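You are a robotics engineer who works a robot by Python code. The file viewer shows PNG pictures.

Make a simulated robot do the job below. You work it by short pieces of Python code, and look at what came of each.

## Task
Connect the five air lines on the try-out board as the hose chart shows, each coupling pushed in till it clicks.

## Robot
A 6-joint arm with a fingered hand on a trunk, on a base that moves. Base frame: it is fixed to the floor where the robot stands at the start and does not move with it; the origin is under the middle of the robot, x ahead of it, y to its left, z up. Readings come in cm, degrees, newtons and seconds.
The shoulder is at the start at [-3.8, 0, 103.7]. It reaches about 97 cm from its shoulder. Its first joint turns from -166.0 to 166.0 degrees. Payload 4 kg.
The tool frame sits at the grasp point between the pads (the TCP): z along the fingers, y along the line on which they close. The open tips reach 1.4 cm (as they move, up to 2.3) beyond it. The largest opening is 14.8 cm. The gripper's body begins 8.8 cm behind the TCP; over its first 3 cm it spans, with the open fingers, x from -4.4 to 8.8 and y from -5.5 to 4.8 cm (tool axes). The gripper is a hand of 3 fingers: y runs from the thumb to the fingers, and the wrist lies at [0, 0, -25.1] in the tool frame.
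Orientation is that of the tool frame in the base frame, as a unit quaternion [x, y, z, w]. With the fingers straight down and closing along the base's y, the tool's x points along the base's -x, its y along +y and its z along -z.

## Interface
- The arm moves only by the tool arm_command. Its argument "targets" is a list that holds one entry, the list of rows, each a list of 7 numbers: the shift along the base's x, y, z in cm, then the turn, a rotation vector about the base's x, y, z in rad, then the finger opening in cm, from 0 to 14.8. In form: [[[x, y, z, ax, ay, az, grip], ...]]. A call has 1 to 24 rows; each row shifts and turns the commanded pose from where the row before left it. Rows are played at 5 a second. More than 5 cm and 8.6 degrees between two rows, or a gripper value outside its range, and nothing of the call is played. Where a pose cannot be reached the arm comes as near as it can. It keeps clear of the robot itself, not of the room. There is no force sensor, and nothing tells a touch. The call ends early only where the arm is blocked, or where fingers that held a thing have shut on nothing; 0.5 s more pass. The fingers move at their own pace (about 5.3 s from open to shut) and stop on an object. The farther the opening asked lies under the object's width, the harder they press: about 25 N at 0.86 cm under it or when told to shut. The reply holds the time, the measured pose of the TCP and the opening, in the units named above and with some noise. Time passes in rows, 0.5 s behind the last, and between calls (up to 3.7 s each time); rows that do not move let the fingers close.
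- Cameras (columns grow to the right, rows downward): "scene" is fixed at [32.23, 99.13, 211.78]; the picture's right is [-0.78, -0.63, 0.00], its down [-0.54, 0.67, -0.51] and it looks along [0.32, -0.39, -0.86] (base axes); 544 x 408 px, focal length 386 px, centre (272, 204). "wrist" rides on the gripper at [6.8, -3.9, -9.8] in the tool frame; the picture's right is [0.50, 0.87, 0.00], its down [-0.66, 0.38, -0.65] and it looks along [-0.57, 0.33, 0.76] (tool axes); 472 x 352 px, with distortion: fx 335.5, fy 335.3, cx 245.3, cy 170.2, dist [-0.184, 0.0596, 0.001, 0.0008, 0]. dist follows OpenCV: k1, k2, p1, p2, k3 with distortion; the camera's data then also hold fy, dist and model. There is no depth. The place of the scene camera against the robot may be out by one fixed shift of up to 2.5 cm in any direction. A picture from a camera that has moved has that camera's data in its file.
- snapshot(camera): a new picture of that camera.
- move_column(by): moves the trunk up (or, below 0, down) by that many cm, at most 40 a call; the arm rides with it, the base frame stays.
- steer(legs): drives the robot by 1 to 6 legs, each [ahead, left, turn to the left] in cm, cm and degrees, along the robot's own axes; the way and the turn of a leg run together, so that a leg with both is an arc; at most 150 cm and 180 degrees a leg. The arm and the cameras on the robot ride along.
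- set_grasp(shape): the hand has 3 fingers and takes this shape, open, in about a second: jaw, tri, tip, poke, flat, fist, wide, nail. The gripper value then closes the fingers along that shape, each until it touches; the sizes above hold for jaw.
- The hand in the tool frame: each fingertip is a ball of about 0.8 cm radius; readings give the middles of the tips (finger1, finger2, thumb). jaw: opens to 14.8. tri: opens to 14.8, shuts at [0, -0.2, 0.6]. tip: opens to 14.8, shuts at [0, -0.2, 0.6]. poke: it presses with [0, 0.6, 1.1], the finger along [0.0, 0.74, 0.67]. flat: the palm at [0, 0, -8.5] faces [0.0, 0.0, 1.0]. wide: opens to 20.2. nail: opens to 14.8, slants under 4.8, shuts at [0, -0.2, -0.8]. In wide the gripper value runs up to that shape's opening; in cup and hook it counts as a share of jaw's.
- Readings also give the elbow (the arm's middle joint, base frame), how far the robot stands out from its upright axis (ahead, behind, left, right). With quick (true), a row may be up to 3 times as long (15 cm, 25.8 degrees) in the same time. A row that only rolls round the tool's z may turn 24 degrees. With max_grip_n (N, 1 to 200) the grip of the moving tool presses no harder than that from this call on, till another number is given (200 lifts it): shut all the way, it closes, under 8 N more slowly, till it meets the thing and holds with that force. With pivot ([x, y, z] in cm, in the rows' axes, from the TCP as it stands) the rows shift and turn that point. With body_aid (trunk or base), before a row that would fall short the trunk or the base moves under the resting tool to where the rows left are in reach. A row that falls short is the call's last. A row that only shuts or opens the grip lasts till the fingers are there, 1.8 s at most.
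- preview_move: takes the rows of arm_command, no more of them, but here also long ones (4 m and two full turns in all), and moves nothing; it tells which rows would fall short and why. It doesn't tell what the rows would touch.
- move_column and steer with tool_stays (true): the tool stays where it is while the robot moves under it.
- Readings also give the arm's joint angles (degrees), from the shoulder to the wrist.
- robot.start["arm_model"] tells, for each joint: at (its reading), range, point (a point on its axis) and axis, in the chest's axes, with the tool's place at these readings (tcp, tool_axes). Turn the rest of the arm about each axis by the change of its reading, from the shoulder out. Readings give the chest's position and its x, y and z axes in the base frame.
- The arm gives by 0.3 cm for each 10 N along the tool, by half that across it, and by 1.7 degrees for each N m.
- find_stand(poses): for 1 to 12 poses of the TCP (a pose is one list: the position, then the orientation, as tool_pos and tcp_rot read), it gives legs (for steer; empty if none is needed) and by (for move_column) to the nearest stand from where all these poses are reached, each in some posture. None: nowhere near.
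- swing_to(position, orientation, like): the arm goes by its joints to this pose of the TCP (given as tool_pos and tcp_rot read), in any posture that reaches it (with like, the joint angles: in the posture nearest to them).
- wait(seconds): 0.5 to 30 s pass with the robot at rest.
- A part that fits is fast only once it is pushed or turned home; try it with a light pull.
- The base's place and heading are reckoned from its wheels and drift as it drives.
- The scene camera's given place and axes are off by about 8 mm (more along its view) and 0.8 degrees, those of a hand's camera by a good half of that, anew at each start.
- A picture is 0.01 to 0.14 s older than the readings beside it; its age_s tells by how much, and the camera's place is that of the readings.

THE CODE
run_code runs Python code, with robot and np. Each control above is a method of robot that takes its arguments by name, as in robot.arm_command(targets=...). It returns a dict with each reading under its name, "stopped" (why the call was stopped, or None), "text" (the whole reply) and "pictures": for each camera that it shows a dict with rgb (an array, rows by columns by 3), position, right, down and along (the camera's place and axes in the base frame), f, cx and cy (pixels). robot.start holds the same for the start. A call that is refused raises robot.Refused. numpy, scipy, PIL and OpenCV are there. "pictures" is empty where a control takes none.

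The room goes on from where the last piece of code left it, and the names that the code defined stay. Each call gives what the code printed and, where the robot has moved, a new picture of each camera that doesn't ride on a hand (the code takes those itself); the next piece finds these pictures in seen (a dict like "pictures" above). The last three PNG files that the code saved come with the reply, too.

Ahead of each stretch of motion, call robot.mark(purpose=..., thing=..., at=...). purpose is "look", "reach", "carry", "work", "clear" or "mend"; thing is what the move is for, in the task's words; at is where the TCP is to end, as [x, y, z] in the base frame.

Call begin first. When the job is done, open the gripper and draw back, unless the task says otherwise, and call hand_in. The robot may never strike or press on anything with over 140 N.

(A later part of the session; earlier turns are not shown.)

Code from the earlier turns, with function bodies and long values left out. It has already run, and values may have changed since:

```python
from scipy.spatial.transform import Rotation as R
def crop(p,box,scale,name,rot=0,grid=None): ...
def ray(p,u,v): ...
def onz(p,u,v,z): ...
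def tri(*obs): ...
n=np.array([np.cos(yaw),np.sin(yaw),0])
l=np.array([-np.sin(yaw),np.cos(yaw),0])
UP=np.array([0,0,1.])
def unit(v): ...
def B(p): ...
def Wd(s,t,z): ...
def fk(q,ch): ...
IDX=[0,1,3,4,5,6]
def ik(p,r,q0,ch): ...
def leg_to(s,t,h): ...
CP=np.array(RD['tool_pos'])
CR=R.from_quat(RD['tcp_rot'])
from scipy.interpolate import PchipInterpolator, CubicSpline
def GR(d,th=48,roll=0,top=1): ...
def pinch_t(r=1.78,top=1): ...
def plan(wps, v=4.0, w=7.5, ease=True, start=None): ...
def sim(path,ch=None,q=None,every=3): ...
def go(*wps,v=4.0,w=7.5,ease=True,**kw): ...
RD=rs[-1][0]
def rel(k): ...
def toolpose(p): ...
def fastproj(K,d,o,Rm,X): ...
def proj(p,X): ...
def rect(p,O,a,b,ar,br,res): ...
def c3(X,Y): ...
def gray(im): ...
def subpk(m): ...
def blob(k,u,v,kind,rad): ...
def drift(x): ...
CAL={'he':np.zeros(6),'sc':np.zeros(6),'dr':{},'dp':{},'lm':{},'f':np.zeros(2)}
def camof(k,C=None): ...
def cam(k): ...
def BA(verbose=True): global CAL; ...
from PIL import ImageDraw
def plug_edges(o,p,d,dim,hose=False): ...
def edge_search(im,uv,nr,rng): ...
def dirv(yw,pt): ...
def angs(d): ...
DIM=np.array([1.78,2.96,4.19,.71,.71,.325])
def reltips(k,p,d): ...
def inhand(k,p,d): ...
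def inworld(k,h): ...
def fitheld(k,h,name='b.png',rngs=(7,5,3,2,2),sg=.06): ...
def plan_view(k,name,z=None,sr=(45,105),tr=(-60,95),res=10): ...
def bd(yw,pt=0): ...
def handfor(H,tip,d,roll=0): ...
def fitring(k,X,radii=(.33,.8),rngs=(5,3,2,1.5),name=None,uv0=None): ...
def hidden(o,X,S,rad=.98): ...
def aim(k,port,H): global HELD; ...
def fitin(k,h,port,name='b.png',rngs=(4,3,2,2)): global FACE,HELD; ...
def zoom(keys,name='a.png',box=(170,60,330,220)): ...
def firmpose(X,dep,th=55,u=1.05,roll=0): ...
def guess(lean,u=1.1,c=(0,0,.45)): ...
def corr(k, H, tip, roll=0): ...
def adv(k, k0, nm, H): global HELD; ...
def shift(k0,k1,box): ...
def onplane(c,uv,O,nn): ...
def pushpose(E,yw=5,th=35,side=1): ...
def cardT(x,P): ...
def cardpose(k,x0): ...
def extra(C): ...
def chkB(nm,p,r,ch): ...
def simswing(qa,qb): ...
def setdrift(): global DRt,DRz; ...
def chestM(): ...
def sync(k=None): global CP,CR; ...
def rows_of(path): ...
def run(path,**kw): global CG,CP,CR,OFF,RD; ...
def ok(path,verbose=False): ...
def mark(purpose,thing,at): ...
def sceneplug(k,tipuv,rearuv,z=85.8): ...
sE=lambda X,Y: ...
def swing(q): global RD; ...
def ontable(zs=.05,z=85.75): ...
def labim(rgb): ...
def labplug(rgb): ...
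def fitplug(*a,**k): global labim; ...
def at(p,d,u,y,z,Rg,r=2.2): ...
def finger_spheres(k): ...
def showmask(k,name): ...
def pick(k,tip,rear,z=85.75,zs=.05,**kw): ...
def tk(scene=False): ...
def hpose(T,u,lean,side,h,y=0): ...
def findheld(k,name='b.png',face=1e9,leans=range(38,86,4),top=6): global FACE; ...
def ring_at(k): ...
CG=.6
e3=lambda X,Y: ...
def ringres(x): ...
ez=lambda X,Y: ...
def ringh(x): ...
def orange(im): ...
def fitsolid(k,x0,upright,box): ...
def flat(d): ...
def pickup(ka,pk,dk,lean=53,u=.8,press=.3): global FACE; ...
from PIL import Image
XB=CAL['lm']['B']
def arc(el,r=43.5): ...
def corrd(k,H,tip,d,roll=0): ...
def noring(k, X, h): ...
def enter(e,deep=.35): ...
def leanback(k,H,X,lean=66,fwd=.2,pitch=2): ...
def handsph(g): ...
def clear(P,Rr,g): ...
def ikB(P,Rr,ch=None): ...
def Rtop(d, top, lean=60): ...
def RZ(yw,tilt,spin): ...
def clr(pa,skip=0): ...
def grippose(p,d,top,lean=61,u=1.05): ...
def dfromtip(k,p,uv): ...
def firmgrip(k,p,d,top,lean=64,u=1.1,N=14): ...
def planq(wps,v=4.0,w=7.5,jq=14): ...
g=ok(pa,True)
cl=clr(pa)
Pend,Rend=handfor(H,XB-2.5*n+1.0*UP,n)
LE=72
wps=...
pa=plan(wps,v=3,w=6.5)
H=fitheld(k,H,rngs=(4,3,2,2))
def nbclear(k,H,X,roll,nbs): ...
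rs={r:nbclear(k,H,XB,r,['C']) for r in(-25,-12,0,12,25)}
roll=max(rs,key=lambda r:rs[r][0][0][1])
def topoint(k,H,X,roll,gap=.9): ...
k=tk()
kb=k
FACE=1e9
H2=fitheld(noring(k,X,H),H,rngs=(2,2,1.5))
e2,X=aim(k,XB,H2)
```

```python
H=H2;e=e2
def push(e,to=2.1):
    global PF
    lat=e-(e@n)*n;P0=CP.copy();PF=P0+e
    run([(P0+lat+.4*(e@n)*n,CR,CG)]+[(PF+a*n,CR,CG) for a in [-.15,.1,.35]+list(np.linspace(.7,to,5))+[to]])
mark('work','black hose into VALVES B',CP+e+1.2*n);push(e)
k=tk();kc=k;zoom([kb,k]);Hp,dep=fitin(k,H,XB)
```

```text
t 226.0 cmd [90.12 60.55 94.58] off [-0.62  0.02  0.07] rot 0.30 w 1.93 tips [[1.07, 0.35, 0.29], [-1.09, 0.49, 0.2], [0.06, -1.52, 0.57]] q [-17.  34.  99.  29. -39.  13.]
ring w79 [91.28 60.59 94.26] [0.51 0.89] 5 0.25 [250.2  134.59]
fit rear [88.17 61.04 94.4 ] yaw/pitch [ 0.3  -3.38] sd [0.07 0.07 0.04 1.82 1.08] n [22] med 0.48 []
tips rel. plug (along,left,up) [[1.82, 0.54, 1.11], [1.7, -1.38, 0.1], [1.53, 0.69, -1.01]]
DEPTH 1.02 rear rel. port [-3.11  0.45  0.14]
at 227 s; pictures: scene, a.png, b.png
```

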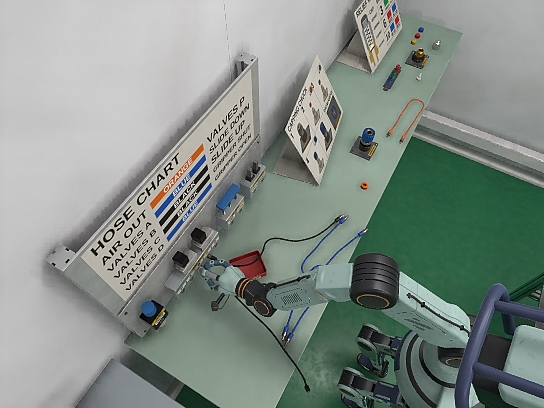

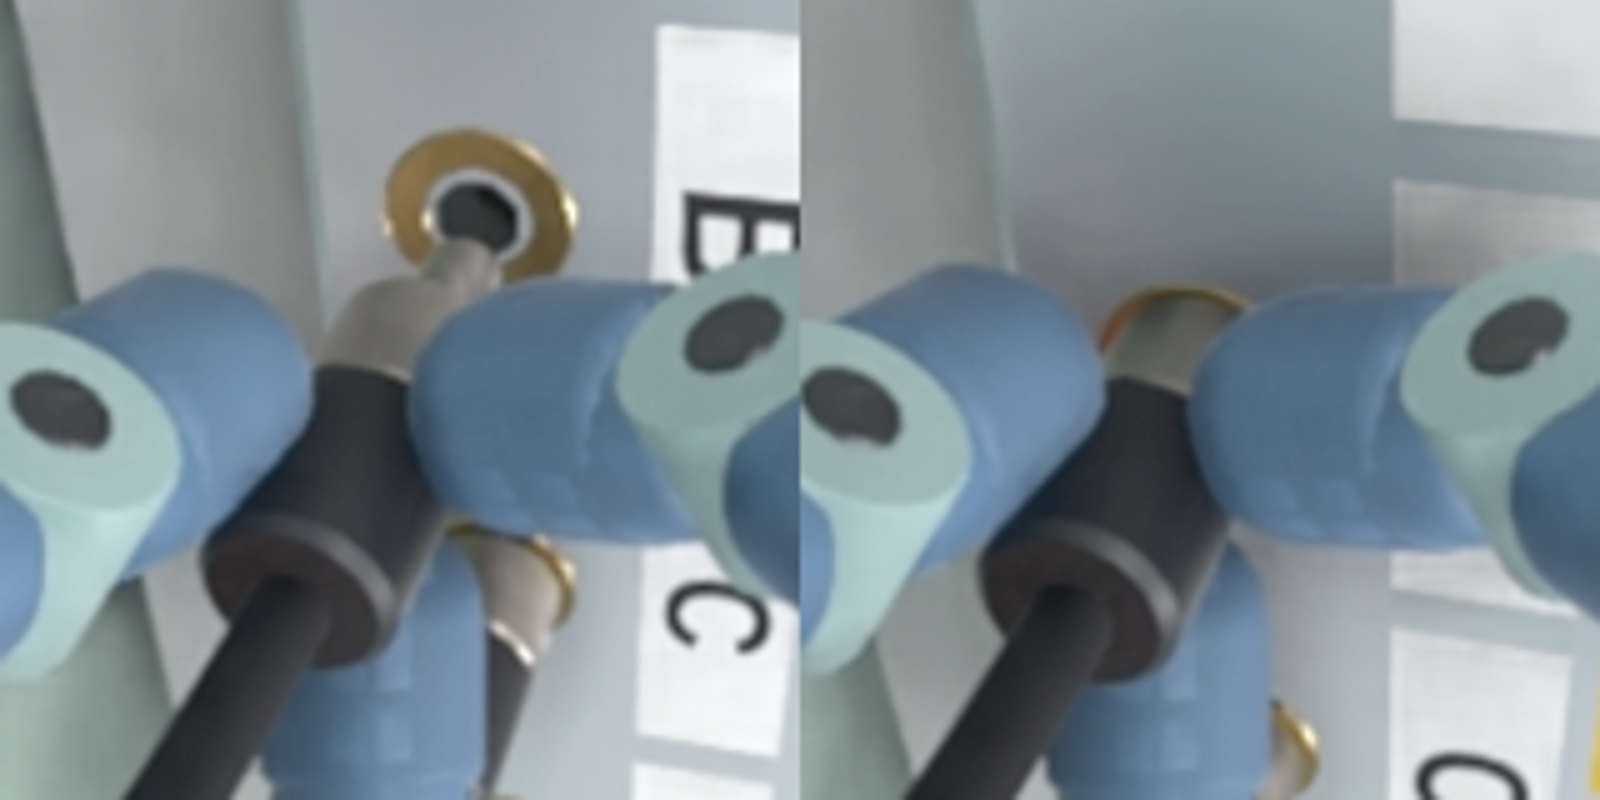

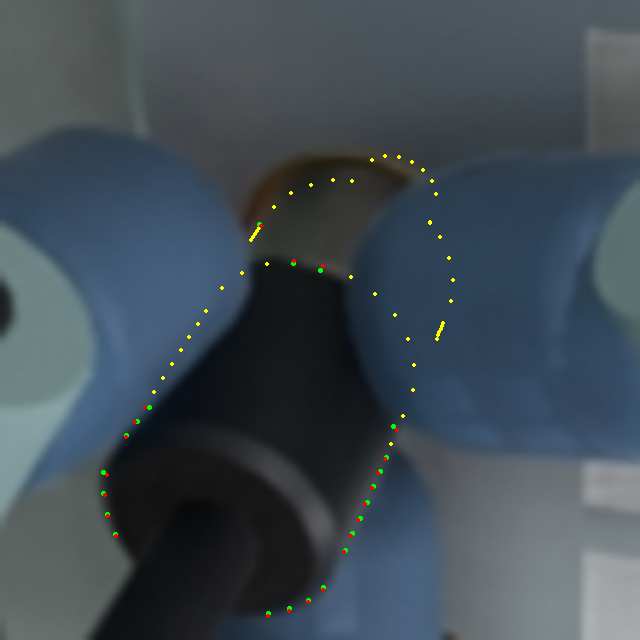

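```python
def pull(to=.8):
    run([(PF+a*n,CR,CG) for a in(1.6,1.15,to,to)])
def overlay(k,X,deps=(1.19,),name='b.png'):
    c=cam(k);box=(190,90,310,220);sc=7;I=Image.fromarray(np.clip((c['rgb']/255.)**.7*300,0,255).astype(np.uint8)).crop(box).resize((120*sc,130*sc),Image.BICUBIC);dr=ImageDraw.Draw(I);th=np.linspace(0,2*np.pi,40)
    P=[(proj(c,X+.87*(np.outer(np.cos(th),l)+np.outer(np.sin(th),UP))),(0,255,255))]+[(proj(c,plug_edges(c['position'],X+(dp-DIM[2])*n,n,DIM,False)[0]),col) for dp,col in zip(deps,[(255,0,0),(255,255,0)])]
    for uv,col in P:
        for a in (uv+.5-box[:2])*sc: dr.ellipse([*(a-2),*(a+2)],fill=col)
    I.save(name)
pull();k=tk();zoom([kc,k]);overlay(k,X)
```

```text
t 227.6 cmd [88.82 60.55 94.58] off [ 0.35 -0.02 -0.07] rot 0.23 w 1.79 tips [[1.05, 0.54, 0.41], [-1.04, 0.55, 0.33], [-0.04, -1.41, 0.46]] q [-17.  34. 100.  28. -40.  14.]
at 228 s; pictures: scene, a.png, b.png
```

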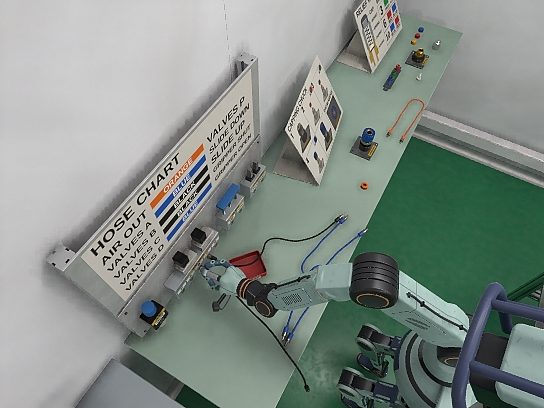

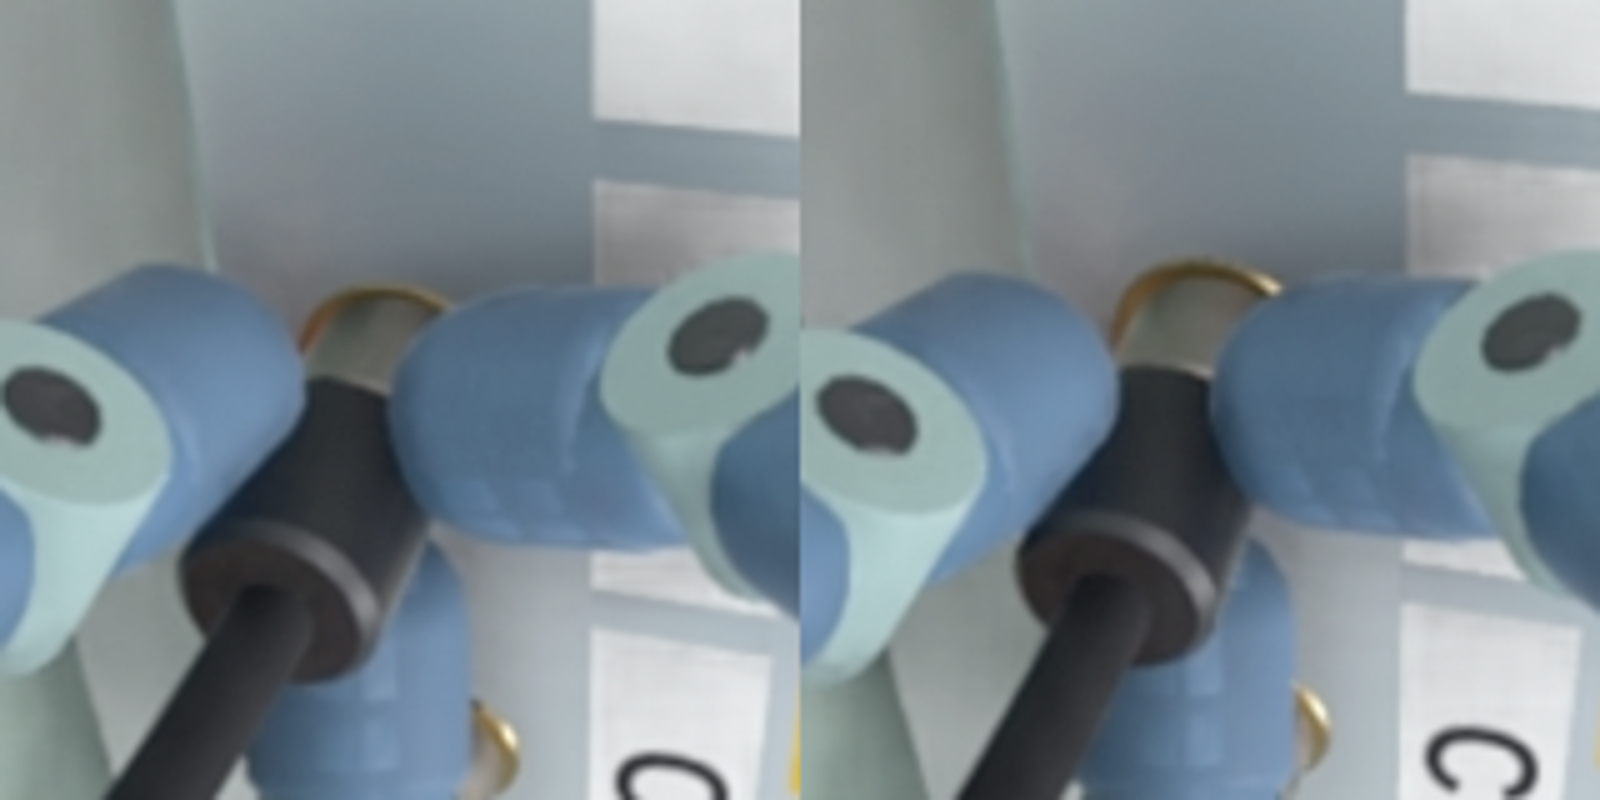

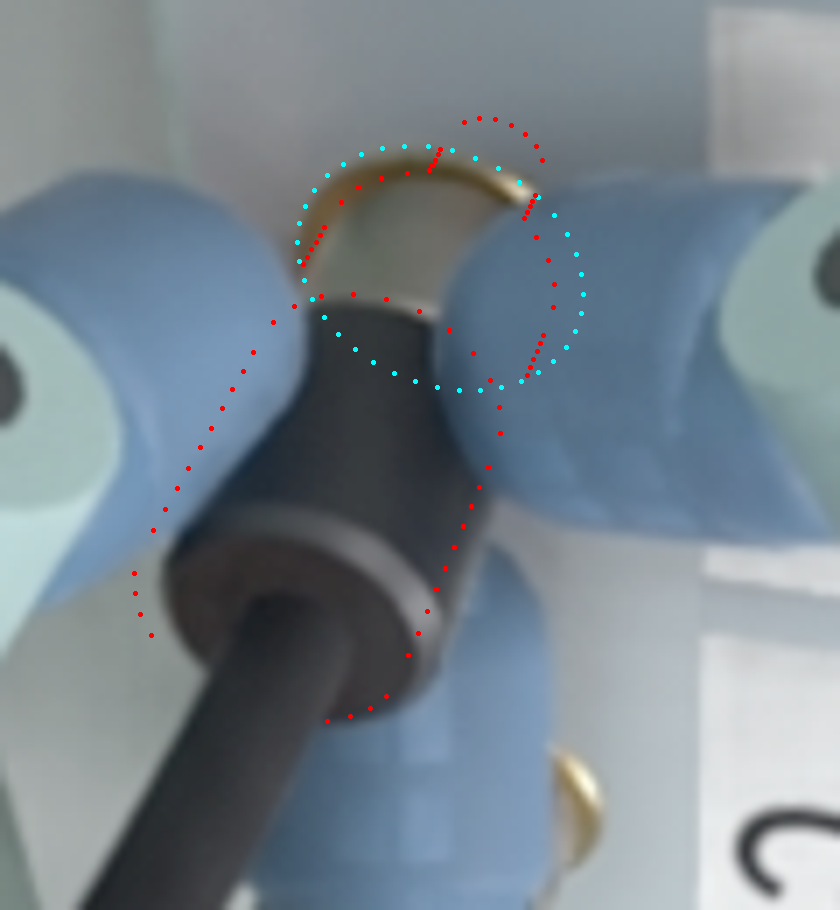

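```python
k=tk(True);c=cam('S'+k);crop(np.clip((c['rgb']/255.)**.7*290,0,255).astype(np.uint8),(265,320,335,408),10,'a.png',grid=10)
for uv,z in [((297,364),85.4),((307,386),84),((307,386),80),((307,386),77)]: print(B(onz(c,*uv,z)))
```

```text
[51.06 69.88 85.4 ]
[45.68 73.63 84.  ]
[45.58 73.06 80.  ]
[45.51 72.63 77.  ]
at 228 s; pictures: a.png
```

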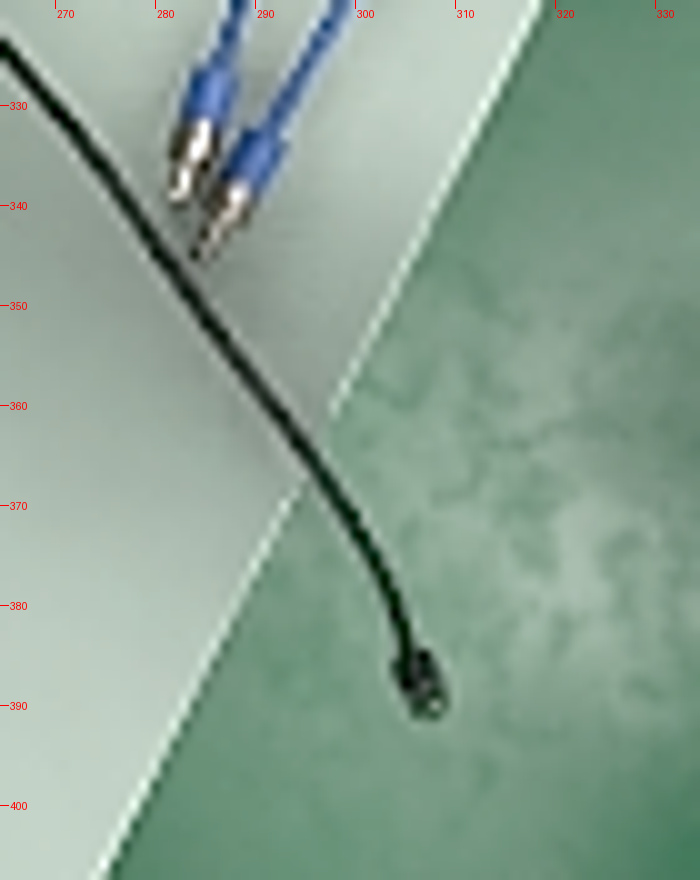

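```python
def toA(q): q=q+np.array([0,0,0,0,180,0,180]);q[5]*=-1;return (q+180)%360-180
p0=Wd(46,73,80);d0=unit(-.2*n+.16*l-.96*UP)
for psi in range(-180,-50,20):
    Pg,Rg,uv_=grippose(p0,d0,bd(psi),66);q=ikB(Pg,Rg);print(psi,q[IDX].round(0),toA(q)[4:].round(0),clear(Pg,Rg,4),clear(Pg+3*uv_-2*d0,Rg,5))
for nm in('UP','DOWN','OPEN','SHUT','D','A'):
    print(nm,ikB(*handfor(H,CAL['lm'][nm],n))[IDX].round(0))
```

```text
-180 [ -43.   18.  137.   99.   -8. -178.] [-81.   8.   2.] (2.4, 'bench') (4.9, 'bench')
-160 [-37.  17. 140. -11.  -6. -91.] [169.   6.  89.] (1.0, 'bench') (3.2, 'bench')
-140 [-31.  18. 141. -61. -14. -66.] [119.  14. 114.] (-0.1, 'bench') (1.6, 'bench')
-120 [-25.  20. 138. -84. -22. -66.] [ 96.  22. 114.] (-0.8, 'bench') (0.1, 'bench')
-100 [ -21.   23.  134. -103.  -30.  -69.] [ 77.  30. 111.] (-2.0, 'bench') (-1.1, 'bench')
-80 [ -19.   26.  127. -118.  -38.  -75.] [ 62.  38. 105.] (-2.0, 'bench') (-1.5, 'bench')
-60 [ -19.   29.  120. -131.  -46.  -82.] [49. 46. 98.] (-2.0, 'bench') (-1.5, 'bench')
UP [  9.  31. 106. -21. -42.  73.]
DOWN [ 15.  32. 104. -30. -43.  79.]
OPEN [ 25.  36.  97. -45. -45.  90.]
SHUT [ 30.  39.  91. -53. -46.  97.]
D [ -3.  31. 107.  -4. -41.  61.]
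A [-18.  34. 102.  20. -40.  45.]
at 228 s; pictures: none, as the robot has not moved
```

```python
def release(roll=0,g=3.4):
    tp=R.from_rotvec(n*np.radians(roll)).apply(UP);P0=PF+1.22*n
    return [(P0,CR,CG),(P0,CR,g),(P0-.2*n+.3*tp,CR,g),(P0-1*n+1.5*tp,CR,g),(P0-2.3*n+3.2*tp,CR,g)]
def chain(pre,wps,**kw):
    global CP,CR,CG
    sv=(CP,CR,CG);CP,CR,CG=pre[-1]
    try: return pre+planq(wps,**kw)
    finally: CP,CR,CG=sv
topv=bd(-150);Pg,Rg,uv_=grippose(p0,d0,topv,64)
pa=chain(release(-25),[(Wd(76,64,104),RZ(0,56,0),5),(Wd(50,72,96),Rg*R.from_euler('z',-45,degrees=True),5,'A'),(Pg+2.5*uv_-4*d0,Rg,5,'A')],v=4,w=8)
print(len(pa));g=ok(pa,True);cl=clr(pa,4)
```

```text
[[-19.0, 29.0, 104.0, 32.0, -40.0, 11.0], [-26.0, 8.0, 114.0, 76.0, -24.0, -4.0], [-31.0, -5.0, 131.0, 18.0, 25.0, -178.0], [-33.0, 8.0, 146.0, 123.0, 8.0, 122.0]]
92
q min [ -33.   -5.  100.   19.  -40. -176.] max [-17.  34. 146. 123.  25. 122.] maxstep 11.0
2 tcp [89. 61. 95.] q [-17.  33. 101.  29. -40.  14.] wr [ 65.  61. 102.] el [ 43.  53. 128.]  
5 tcp [86. 62. 98.] q [-20.  27. 105.  37. -39.  10.] wr [ 62.  63. 107.] el [ 40.  53. 131.]  
8 tcp [ 80.  62. 103.] q [-24.  14. 111.  66. -30.   3.] wr [ 58.  64. 115.] el [ 33.  52. 136.]  
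11 tcp [ 74.  67. 104.] q [-27.   6. 116.  74. -18. -15.] wr [ 54.  64. 119.] el [ 29.  50. 139.]  
14 tcp [ 71.  70. 104.] q [-28.   3. 118.  70. -12. -32.] wr [ 52.  64. 119.] el [ 28.  49. 139.]  
17 tcp [ 69.  72. 104.] q [-28.   2. 120.  64.  -6. -50.] wr [ 51.  64. 120.] el [ 27.  49. 139.]  
20 tcp [ 66.  74. 104.] q [-29.   1. 121.  59.  -1. -67.] wr [ 50.  64. 120.] el [ 26.  49. 140.]  
23 tcp [ 64.  75. 103.] q [-29.  -1. 123.  53.   3. -84.] wr [ 49.  63. 120.] el [ 25.  48. 140.]  
26 tcp [ 62.  75. 102.] q [ -30.   -2.  124.   47.    8. -102.] wr [ 49.  63. 120.] el [ 25.  48. 140.]  
29 tcp [ 59.  75. 101.] q [ -30.   -2.  125.   40.   12. -119.] wr [ 48.  63. 120.] el [ 24.  48. 140.]  
32 tcp [ 57.  75. 100.] q [ -30.   -3.  126.   34.   16. -136.] wr [ 47.  63. 120.] el [ 24.  47. 140.]  
35 tcp [54. 74. 99.] q [ -31.   -4.  127.   28.   20. -153.] wr [ 47.  63. 120.] el [ 23.  47. 140.]  
38 tcp [52. 73. 97.] q [ -31.   -4.  129.   21.   23. -170.] wr [ 46.  63. 119.] el [ 23.  47. 140.] LIMIT [6] 
39 tcp [51. 72. 97.] q [ -31.   -5.  130.   19.   25. -176.] wr [ 46.  63. 119.] el [ 23.  47. 140.] LIMIT [6] 
40 tcp [49. 72. 95.] q [ -32.   -4.  132.   19.   25. -175.] wr [ 44.  63. 118.] el [ 23.  47. 140.] LIMIT [6] 
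41 tcp [47. 72. 94.] q [ -32.   -4.  134.   21.   25. -169.] wr [ 44.  62. 117.] el [ 23.  47. 140.]  
44 tcp [45. 72. 93.] q [ -32.   -4.  136.   28.   25. -151.] wr [ 43.  62. 116.] el [ 24.  47. 140.]  
47 tcp [44. 73. 92.] q [ -33.   -3.  137.   34.   24. -133.] wr [ 43.  62. 115.] el [ 24.  47. 140.]  
50 tcp [43. 73. 92.] q [ -33.   -2.  139.   40.   23. -115.] wr [ 42.  62. 114.] el [ 24.  48. 140.]  
53 tcp [43. 74. 91.] q [-33.  -2. 140.  46.  23. -97.] wr [ 42.  62. 113.] el [ 25.  48. 140.]  
56 tcp [43. 74. 91.] q [-33.  -1. 140.  53.  22. -80.] wr [ 42.  62. 113.] el [ 25.  48. 140.]  
59 tcp [43. 74. 90.] q [-33.  -0. 141.  59.  21. -62.] wr [ 41.  62. 112.] el [ 25.  48. 140.]  
62 tcp [43. 75. 90.] q [-33.   0. 142.  65.  20. -44.] wr [ 41.  62. 111.] el [ 26.  49. 140.]  
65 tcp [43. 75. 89.] q [-33.   1. 142.  71.  19. -26.] wr [ 41.  62. 111.] el [ 26.  49. 140.]  
68 tcp [43. 75. 89.] q [-33.   2. 143.  77.  18.  -9.] wr [ 41.  62. 110.] el [ 27.  49. 139.]  
71 tcp [43. 75. 88.] q [-33.   3. 143.  84.  17.   9.] wr [ 40.  62. 110.] el [ 27.  50. 139.]  
74 tcp [44. 74. 88.] q [-33.   4. 144.  90.  15.  27.] wr [ 40.  62. 109.] el [ 27.  50. 139.]  
77 tcp [44. 74. 87.] q [-33.   4. 144.  96.  14.  44.] wr [ 40.  62. 109.] el [ 28.  50. 139.]  
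80 tcp [44. 74. 86.] q [-33.   5. 145. 102.  13.  62.] wr [ 40.  62. 108.] el [ 28.  50. 139.]  
83 tcp [44. 73. 86.] q [-33.   6. 145. 108.  11.  80.] wr [ 40.  62. 108.] el [ 29.  51. 139.] LIMIT [3] 
84 tcp [44. 73. 85.] q [-33.   6. 145. 110.  11.  86.] wr [ 40.  62. 107.] el [ 29.  51. 139.] LIMIT [3] 
85 tcp [44. 72. 85.] q [-33.   7. 145. 112.  10.  92.] wr [ 40.  62. 107.] el [ 29.  51. 138.] LIMIT [3] 
86 tcp [44. 72. 85.] q [-33.   7. 145. 114.  10.  97.] wr [ 40.  62. 107.] el [ 29.  51. 138.] LIMIT [3] 
87 tcp [44. 72. 84.] q [-33.   7. 145. 116.   9. 103.] wr [ 40.  62. 107.] el [ 29.  51. 138.] LIMIT [3] 
88 tcp [44. 72. 84.] q [-33.   8. 146. 118.   9. 109.] wr [ 40.  62. 107.] el [ 29.  51. 138.] LIMIT [3] 
89 tcp [44. 71. 84.] q [-33.   8. 146. 120.   9. 115.] wr [ 40.  62. 107.] el [ 29.  51. 138.] LIMIT [3] 
90 tcp [44. 71. 84.] q [-33.   8. 146. 122.   8. 120.] wr [ 40.  62. 106.] el [ 30.  51. 138.] LIMIT [3] 
91 tcp [44. 71. 84.] q [-33.   8. 146. 123.   8. 122.] wr [ 39.  62. 106.] el [ 30.  51. 138.] LIMIT [3] 
clearance (1.8, 'bench', 88)
at 228 s; pictures: scene
```

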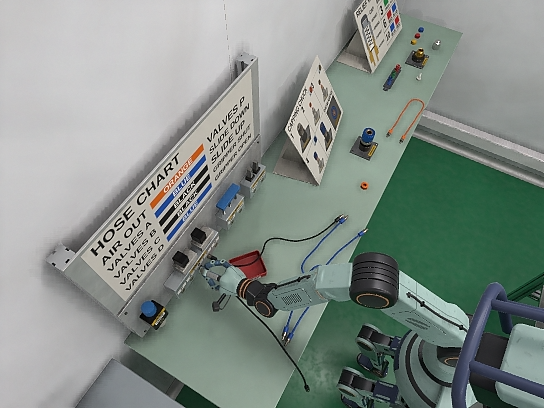

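```python
def Q6(*a): q=np.zeros(7);q[IDX]=a;return q
topv=bd(-143);Pg,Rg,uv_=grippose(p0,d0,topv,65)
pa=chain(release(-25),[(Q6(-23,10,114,45,-28,30),5),(Q6(-30,-2,135,98,4,95),5),(Pg-1.5*n-4.5*d0,Rg,5,'A')],v=4.2,w=8.2)
print(len(pa));g=ok(pa,True);cl=clr(pa,4);assert g and cl>1 and len(pa)<42
mark('clear','VALVES B plug',pa[4][0]);run(pa[:5]);kr=tk()
mark('reach','other end of the black hose',Pg);run(pa[5:])
k=tk(True);ka=k
Image.fromarray(np.clip((cam(k)['rgb']/255.)**.7*280,0,255).astype(np.uint8)).resize((1416,1056),Image.BICUBIC).save('w.png');zoom([kr],box=(90,0,400,240))
```

```text
[[-19.0, 29.0, 104.0, 32.0, -40.0, 11.0], [-23.0, 10.0, 114.0, 45.0, -28.0, 30.0], [-30.0, -2.0, 135.0, 98.0, 4.0, 95.0], [-32.0, 9.0, 143.0, 98.0, 10.0, 140.0]]
32
q min [-32.  -2. 100.  28. -40.  11.] max [-17.  34. 143.  98.  10. 140.] maxstep 8.0
2 tcp [89. 61. 95.] q [-17.  33. 101.  29. -40.  14.] wr [ 65.  61. 102.] el [ 43.  53. 128.]  
5 tcp [86. 62. 99.] q [-20.  26. 105.  34. -39.  13.] wr [ 62.  63. 107.] el [ 40.  53. 131.]  
8 tcp [ 81.  63. 106.] q [-22.  12. 112.  42. -30.  26.] wr [ 58.  63. 115.] el [ 33.  51. 137.]  
11 tcp [ 76.  65. 104.] q [-24.   7. 118.  53. -23.  39.] wr [ 54.  62. 117.] el [ 30.  50. 138.]  
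14 tcp [ 71.  66. 102.] q [-26.   4. 122.  65. -16.  50.] wr [ 51.  62. 117.] el [ 28.  49. 139.]  
17 tcp [ 66.  68. 100.] q [-27.   1. 126.  78. -10.  61.] wr [ 49.  62. 117.] el [ 26.  49. 140.]  
20 tcp [62. 70. 98.] q [-28.  -1. 129.  89.  -3.  73.] wr [ 47.  62. 117.] el [ 25.  48. 140.]  
23 tcp [58. 72. 97.] q [-30.  -2. 133.  97.   2.  88.] wr [ 45.  62. 116.] el [ 25.  48. 140.]  
26 tcp [53. 73. 92.] q [-31.   0. 138.  98.   7. 110.] wr [ 43.  62. 113.] el [ 26.  49. 140.]  
29 tcp [47. 73. 86.] q [-32.   7. 142.  98.  10. 132.] wr [ 42.  62. 108.] el [ 29.  51. 138.]  
31 tcp [45. 72. 84.] q [-32.   9. 143.  98.  10. 140.] wr [ 41.  62. 106.] el [ 30.  52. 138.]  
clearance (0.1, 'bench', 29)
Traceback (most recent call last):
  File "code114", line 4, in <module>
    print(len(pa));g=ok(pa,True);cl=clr(pa,4);assert g and cl>1 and len(pa)<42
                                                     ^^^^^^^^^^^^^^^^^^^^^^^^^
AssertionError
at 228 s; pictures: scene
```

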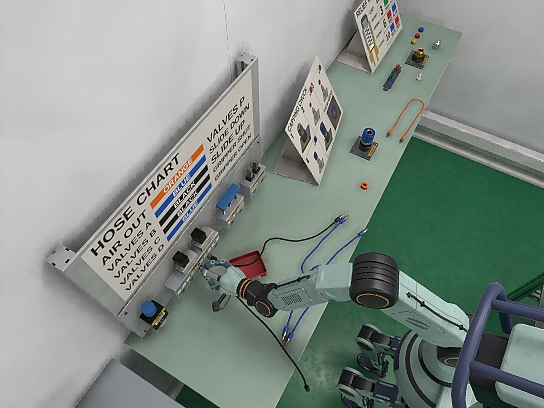

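```python
pa=chain(release(-25),[(Q6(-23,11,115,45,-28,28),5),(Q6(-30,-3,135,92,2,92),5),(Q6(-32,1,141,96,9,128),5),(Pg-1.5*n-6*d0,Rg,5,'A')],v=4.2,w=8.2)
print(len(pa));g=ok(pa);cl=clr(pa,4);print([B(x[0]).round(0).tolist() for x in pa[-8:]]);assert g and cl>1 and len(pa)<42
mark('clear','VALVES B plug',pa[4][0]);run(pa[:5]);kr=tk()
mark('reach','other end of the black hose',Pg);run(pa[5:])
k=tk(True);ka=k
Image.fromarray(np.clip((cam(k)['rgb']/255.)**.7*280,0,255).astype(np.uint8)).resize((1416,1056),Image.BICUBIC).save('w.png');zoom([kr],box=(90,0,400,240))
```

```text
[[-19.0, 29.0, 104.0, 32.0, -40.0, 11.0], [-23.0, 11.0, 115.0, 45.0, -28.0, 28.0], [-30.0, -3.0, 135.0, 92.0, 2.0, 92.0], [-32.0, 1.0, 141.0, 96.0, 9.0, 128.0], [-32.0, 7.0, 142.0, 81.0, 11.0, 157.0]]
32
q min [-32.  -3. 100.  28. -40.  11.] max [-17.  34. 142.  96.  11. 157.] maxstep 11.0
clearance (1.1, 'bench', 30)
[[54.0, 72.0, 95.0], [53.0, 73.0, 94.0], [51.0, 73.0, 92.0], [50.0, 73.0, 91.0], [49.0, 73.0, 90.0], [48.0, 73.0, 88.0], [46.0, 72.0, 86.0], [45.0, 72.0, 85.0]]
t 229.7 cmd [86.94 61.91 97.48] off [ 0.09  0.   -0.05] rot 0.12 w 3.58 tips [[2.11, 1.3, 0.59], [-2.28, 1.45, 0.56], [0.02, -2.51, 0.54]] q [-19.  29. 104.  33. -40.  11.]
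t 233.2 cmd [63.33 68.54 99.12] off [-0.09  0.08  0.03] rot 0.26 w 5.08 tips [[2.78, 1.51, 0.64], [-2.89, 1.59, 0.61], [0.04, -3.23, 0.5]] q [-28.  -1. 129.  80.  -7.  68.]
t 236.2 cmd [45.37 71.92 85.27] off [-0.02  0.13 -0.09] rot 0.14 w 5.08 tips [[2.78, 1.51, 0.64], [-2.89, 1.59, 0.61], [0.04, -3.23, 0.5]] q [-32.   7. 142.  83.  11. 155.]
at 236 s; pictures: scene, w.png, a.png
```

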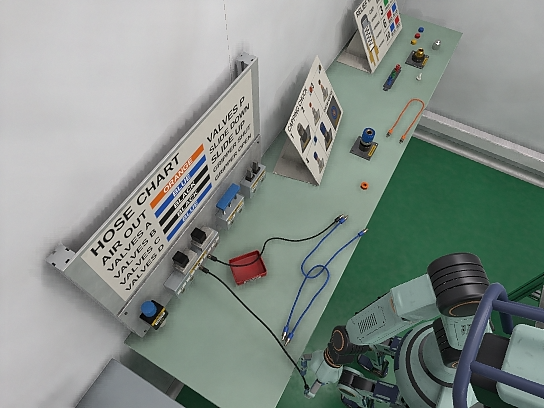

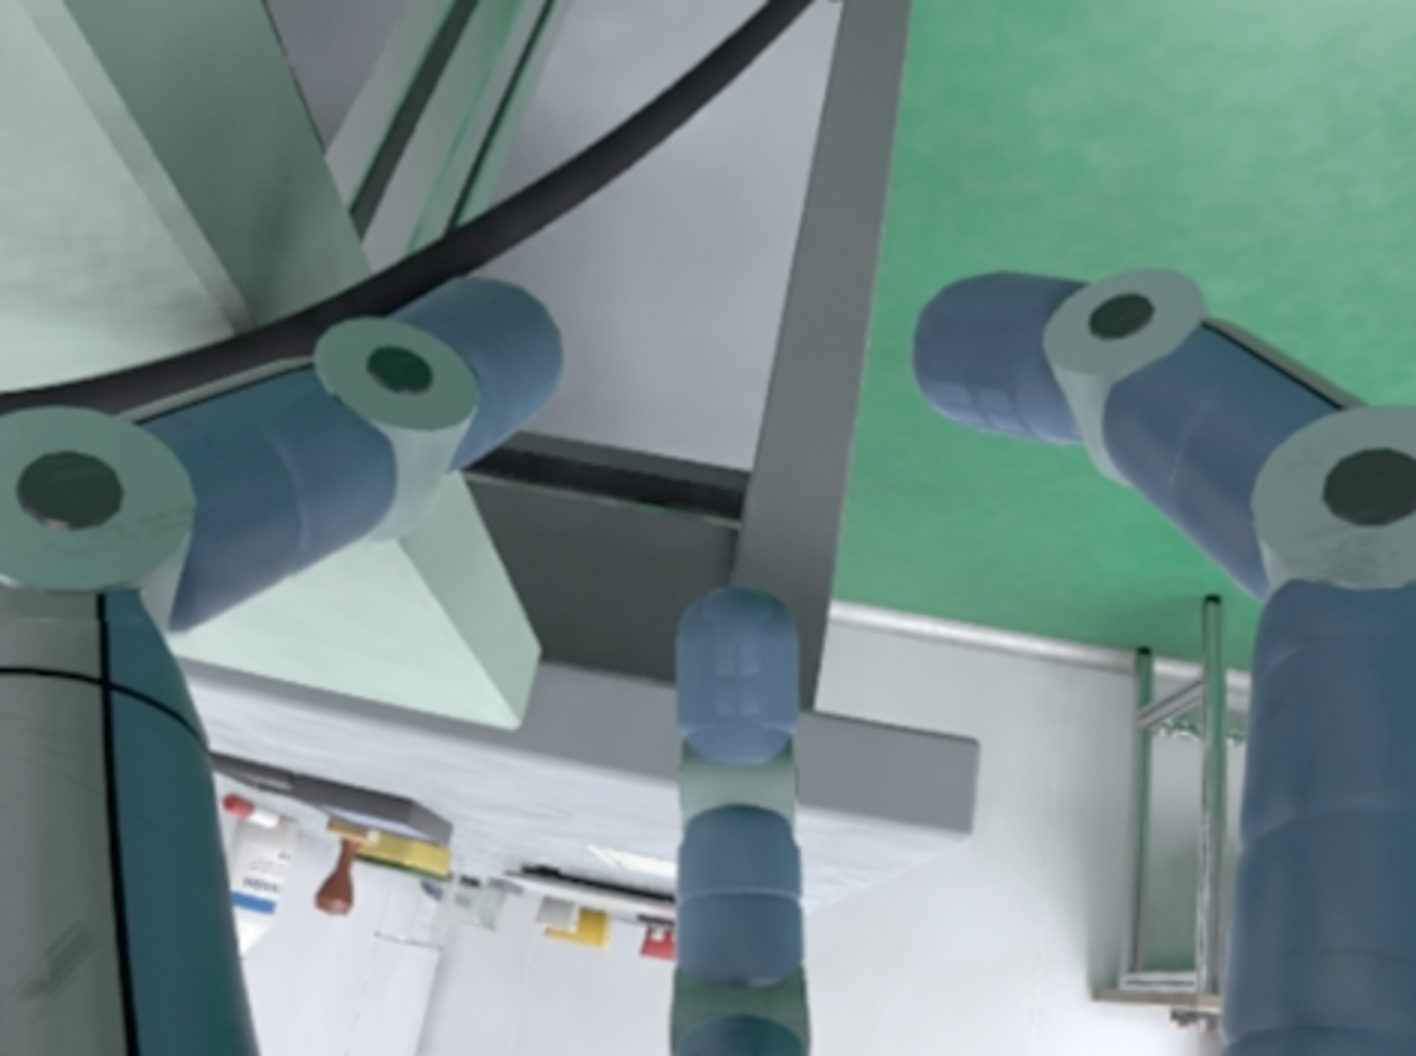

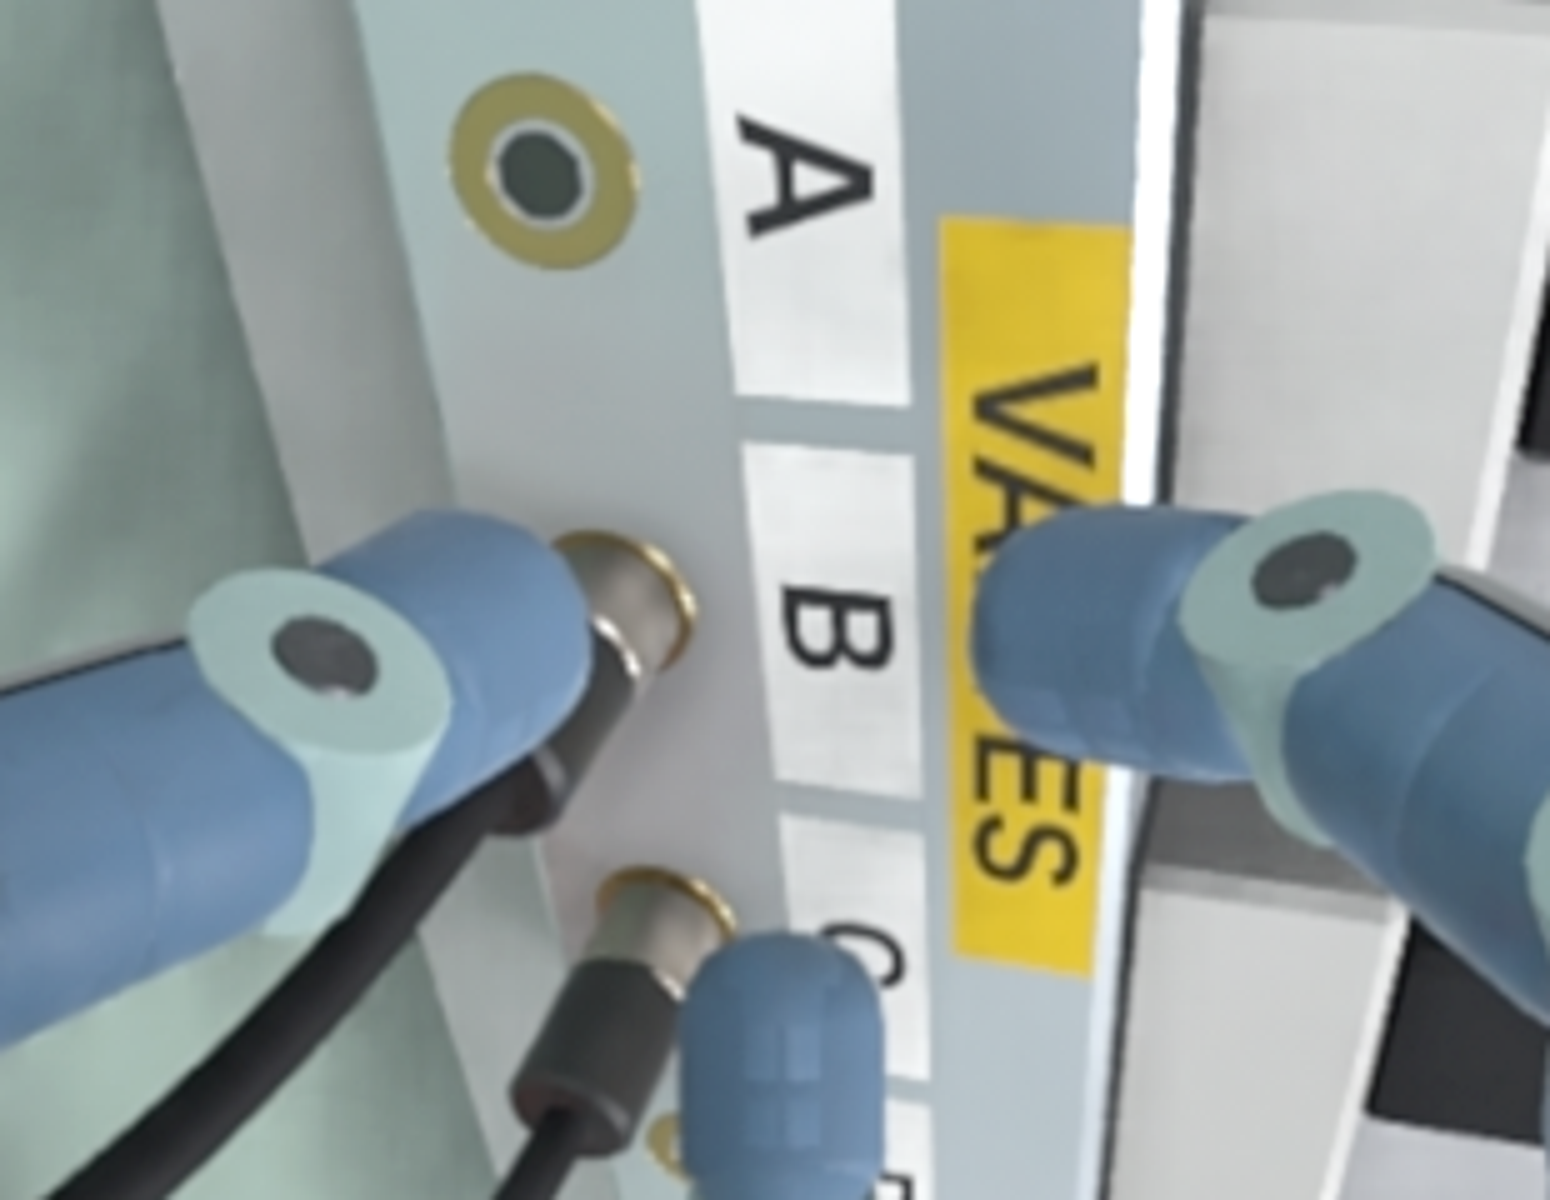

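```python
c=cam(k);cs=cam('S'+k);A0=Wd(51.06,69.9,85.4);A1=onz(cs,305.5,385,77);nn=unit(np.cross(UP,A1-A0))
for uv in[(100,388),(300,325),(500,222),(650,120),(790,0)]:
    o,r=ray(c,*c3(*uv));D=((A0-o)@nn)/(r@nn);print(B(o+D*r),D.round(1),'width px3',(3*335*.6/D).round(0))
print(B(tri((c,*c3(790,0)),(cs,305,383))[0]))
crop(np.clip((cs['rgb']/255.)**.7*290,0,255).astype(np.uint8),(265,320,335,408),10,'a.png',grid=10)
```

```text
[51.98 69.4  86.48] 11.7 width px3 51.0
[50.56 70.17 84.91] 12.2 width px3 50.0
[49.05 70.98 82.41] 13.5 width px3 45.0
[47.75 71.68 79.51] 15.6 width px3 39.0
[46.24 72.5  75.16] 19.2 width px3 31.0
[46.3  72.01 75.8 ]
at 236 s; pictures: a.png
```

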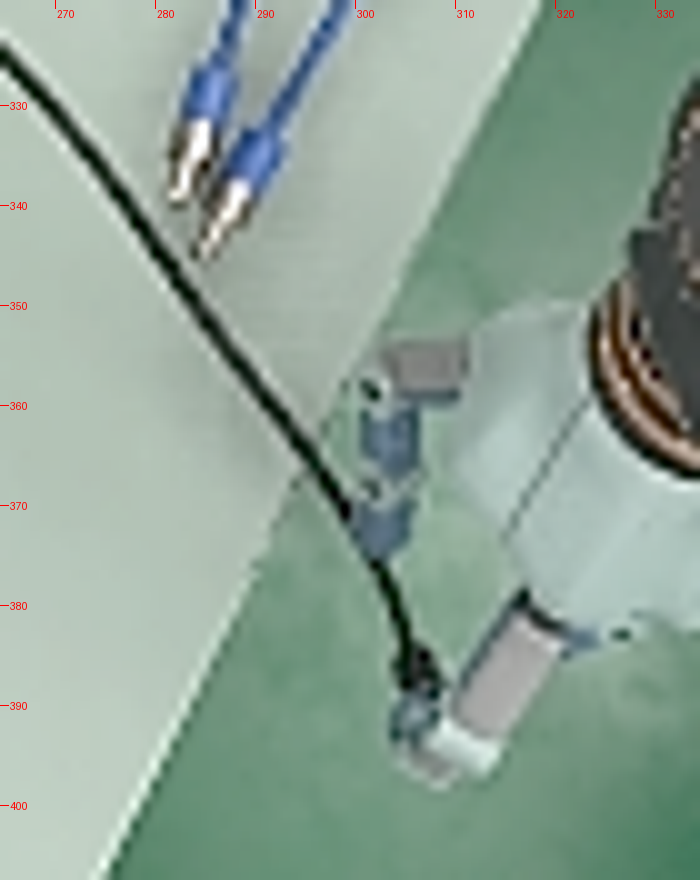

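```python
p0=Wd(45.8,72.5,74);d0=unit(-.25*n+.14*l-.96*UP)
for psi in(-160,-143,-130,-115):
    Pg,Rg,uv_=grippose(p0,d0,bd(psi),65);print(psi,[toA(ikB(P,Rg))[IDX].round(0) for P in(Pg,Pg+3*uv_-1.5*d0)],clear(Pg,Rg,3))
topv=bd(-135);Pg,Rg,uv_=grippose(p0,d0,topv,65)
pa=plan([(CP+2*uv_+4*d0,Rg,5),(Pg+2.8*uv_-1.5*d0,Rg,5)],v=2.5,w=5);g=ok(pa);cl=clr(pa);assert g and cl>.5
run(pa);k=tk();kb=k
Image.fromarray(np.clip((cam(k)['rgb']/255.)**.7*280,0,255).astype(np.uint8)).resize((1416,1056),Image.BICUBIC).save('w.png')
```

```text
-160 [array([-35.,  28., 138., 168.,  13.,  87.]), array([-36.,  24., 144., 171.,  13.,  86.])] (2.1, 'bench')
-143 [array([-30.,  29., 138., 138.,  18.,  97.]), array([-28.,  25., 144., 138.,  19.,  95.])] (1.3, 'bench')
-130 [array([-26.,  30., 137., 120.,  22.,  99.]), array([-23.,  26., 142., 118.,  23.,  98.])] (0.6, 'bench')
-115 [array([-22.,  32., 134., 101.,  26., 100.]), array([-18.,  29., 138.,  98.,  27.,  99.])] (-1.2, 'bench')
q min [-32.   7. 142.  83.  11.  97.] max [-25.  26. 144. 125.  21. 155.] maxstep 14.0
clearance (1.5, 'bench', 4)
t 237.7 cmd [43.9  70.14 75.13] off [ 0.03  0.07 -0.06] rot 0.35 w 5.08 tips [[2.78, 1.51, 0.64], [-2.89, 1.59, 0.61], [0.04, -3.23, 0.5]] q [-25.  26. 142. 124.  21.  98.]
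at 238 s; pictures: scene, w.png
```

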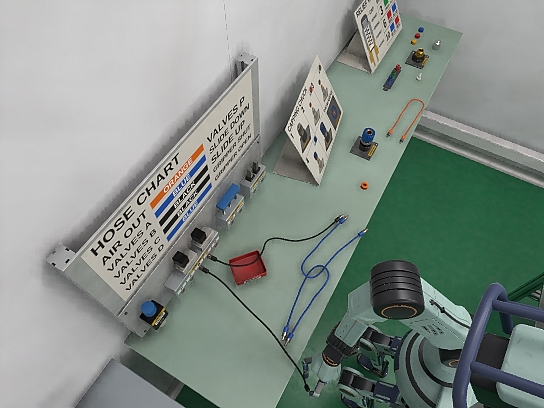

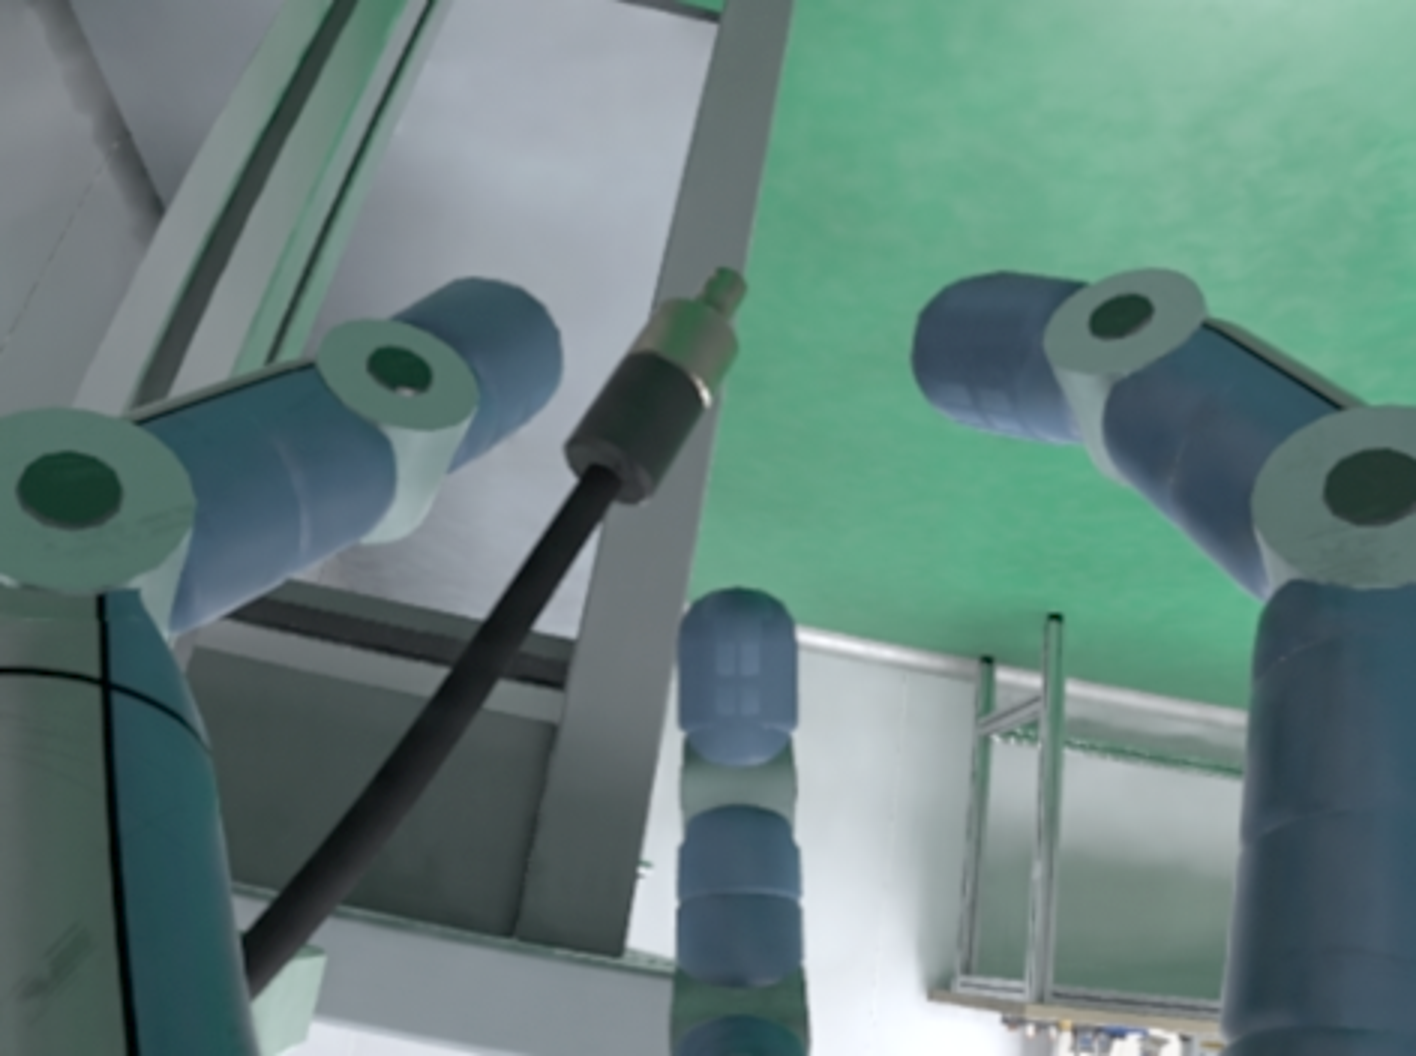

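```python
def fitfree(k,rear3,tip3,w3):
    global FACE
    FACE=1e9;o,r=ray(cam(k),*c3(*rear3));p=o+r*3*335*1.42/w3;d=dfromtip(k,p,c3(*tip3));p,d=fitplug([k],p,d,rngs=(4,3,2,2),hose=True);print(B(d));return p,d
p,d=fitfree(k,(608,468),(731,281),100);print(proj(cam('S'+ka),p),proj(cam('S'+ka),p+4.19*d))
```

```text
fit rear [45.66 72.21 74.2 ] yaw/pitch [170.7  -72.05] sd [0.01 0.07 0.03 1.78 0.18] n [85] med 0.51 []
[-0.29  0.1  -0.95]
[306.41 385.57] [308.16 390.28]
at 238 s; pictures: c.png
```

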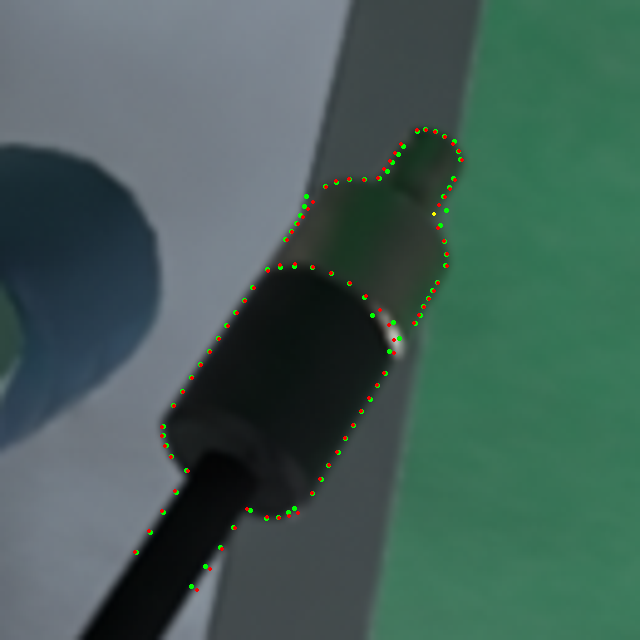

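```python
def firmgrip(k,p,d,top,lean=63,u=1.3,N=14,deep=.55,mincl=.2):
    Pg,Rg,uv_=grippose(p,d,top,lean,u);off=cam(k)['P']-CP;Pg=Pg-.5*off-deep*uv_
    pa=plan([(Pg+1.4*uv_,Rg,3.8),(Pg,Rg,2.9)],v=1.5,w=5);assert ok(pa) and clr(pa)>mincl
    run(pa+[(Pg,Rg,2.3),(Pg,Rg,.8),(Pg,Rg,.8)],max_grip_n=N)
topv=bd(-140);firmgrip(k,p,d,topv)
k=tk();H=findheld(k);zoom([k])
```

```text
q min [-29.  26. 137. 124.  17.  97.] max [-25.  29. 142. 131.  21. 103.] maxstep 4.0
clearance (0.9, 'bench', 3)
t 240.7 cmd [45.57 72.42 73.43] off [-0.1   0.11  0.01] rot 0.29 w 1.64 tips [[1.08, 0.6, 0.43], [-0.96, 0.58, 0.53], [0.05, -1.47, 0.5]] q [-29.  29. 137. 130.  17. 101.]
search [ 1.22 70.1  -1.29  0.57  0.09] 0.9728830438320789
fit rear [46.01 72.24 74.21] yaw/pitch [141.53 -72.16] sd [0.01 0.06 0.03 1.13 0.31] n [48] med 0.48 []
tips rel. plug (along,left,up) [[1.75, 1.21, 0.24], [1.32, -0.54, 1.19], [1.14, -0.59, -1.08]]
in hand [-0.27 -0.48 -0.83] [0.26 0.2  0.95] tip [0.81 0.34 3.14] lean 71.2 side -2.5
at 241 s; pictures: scene, b.png, a.png
```

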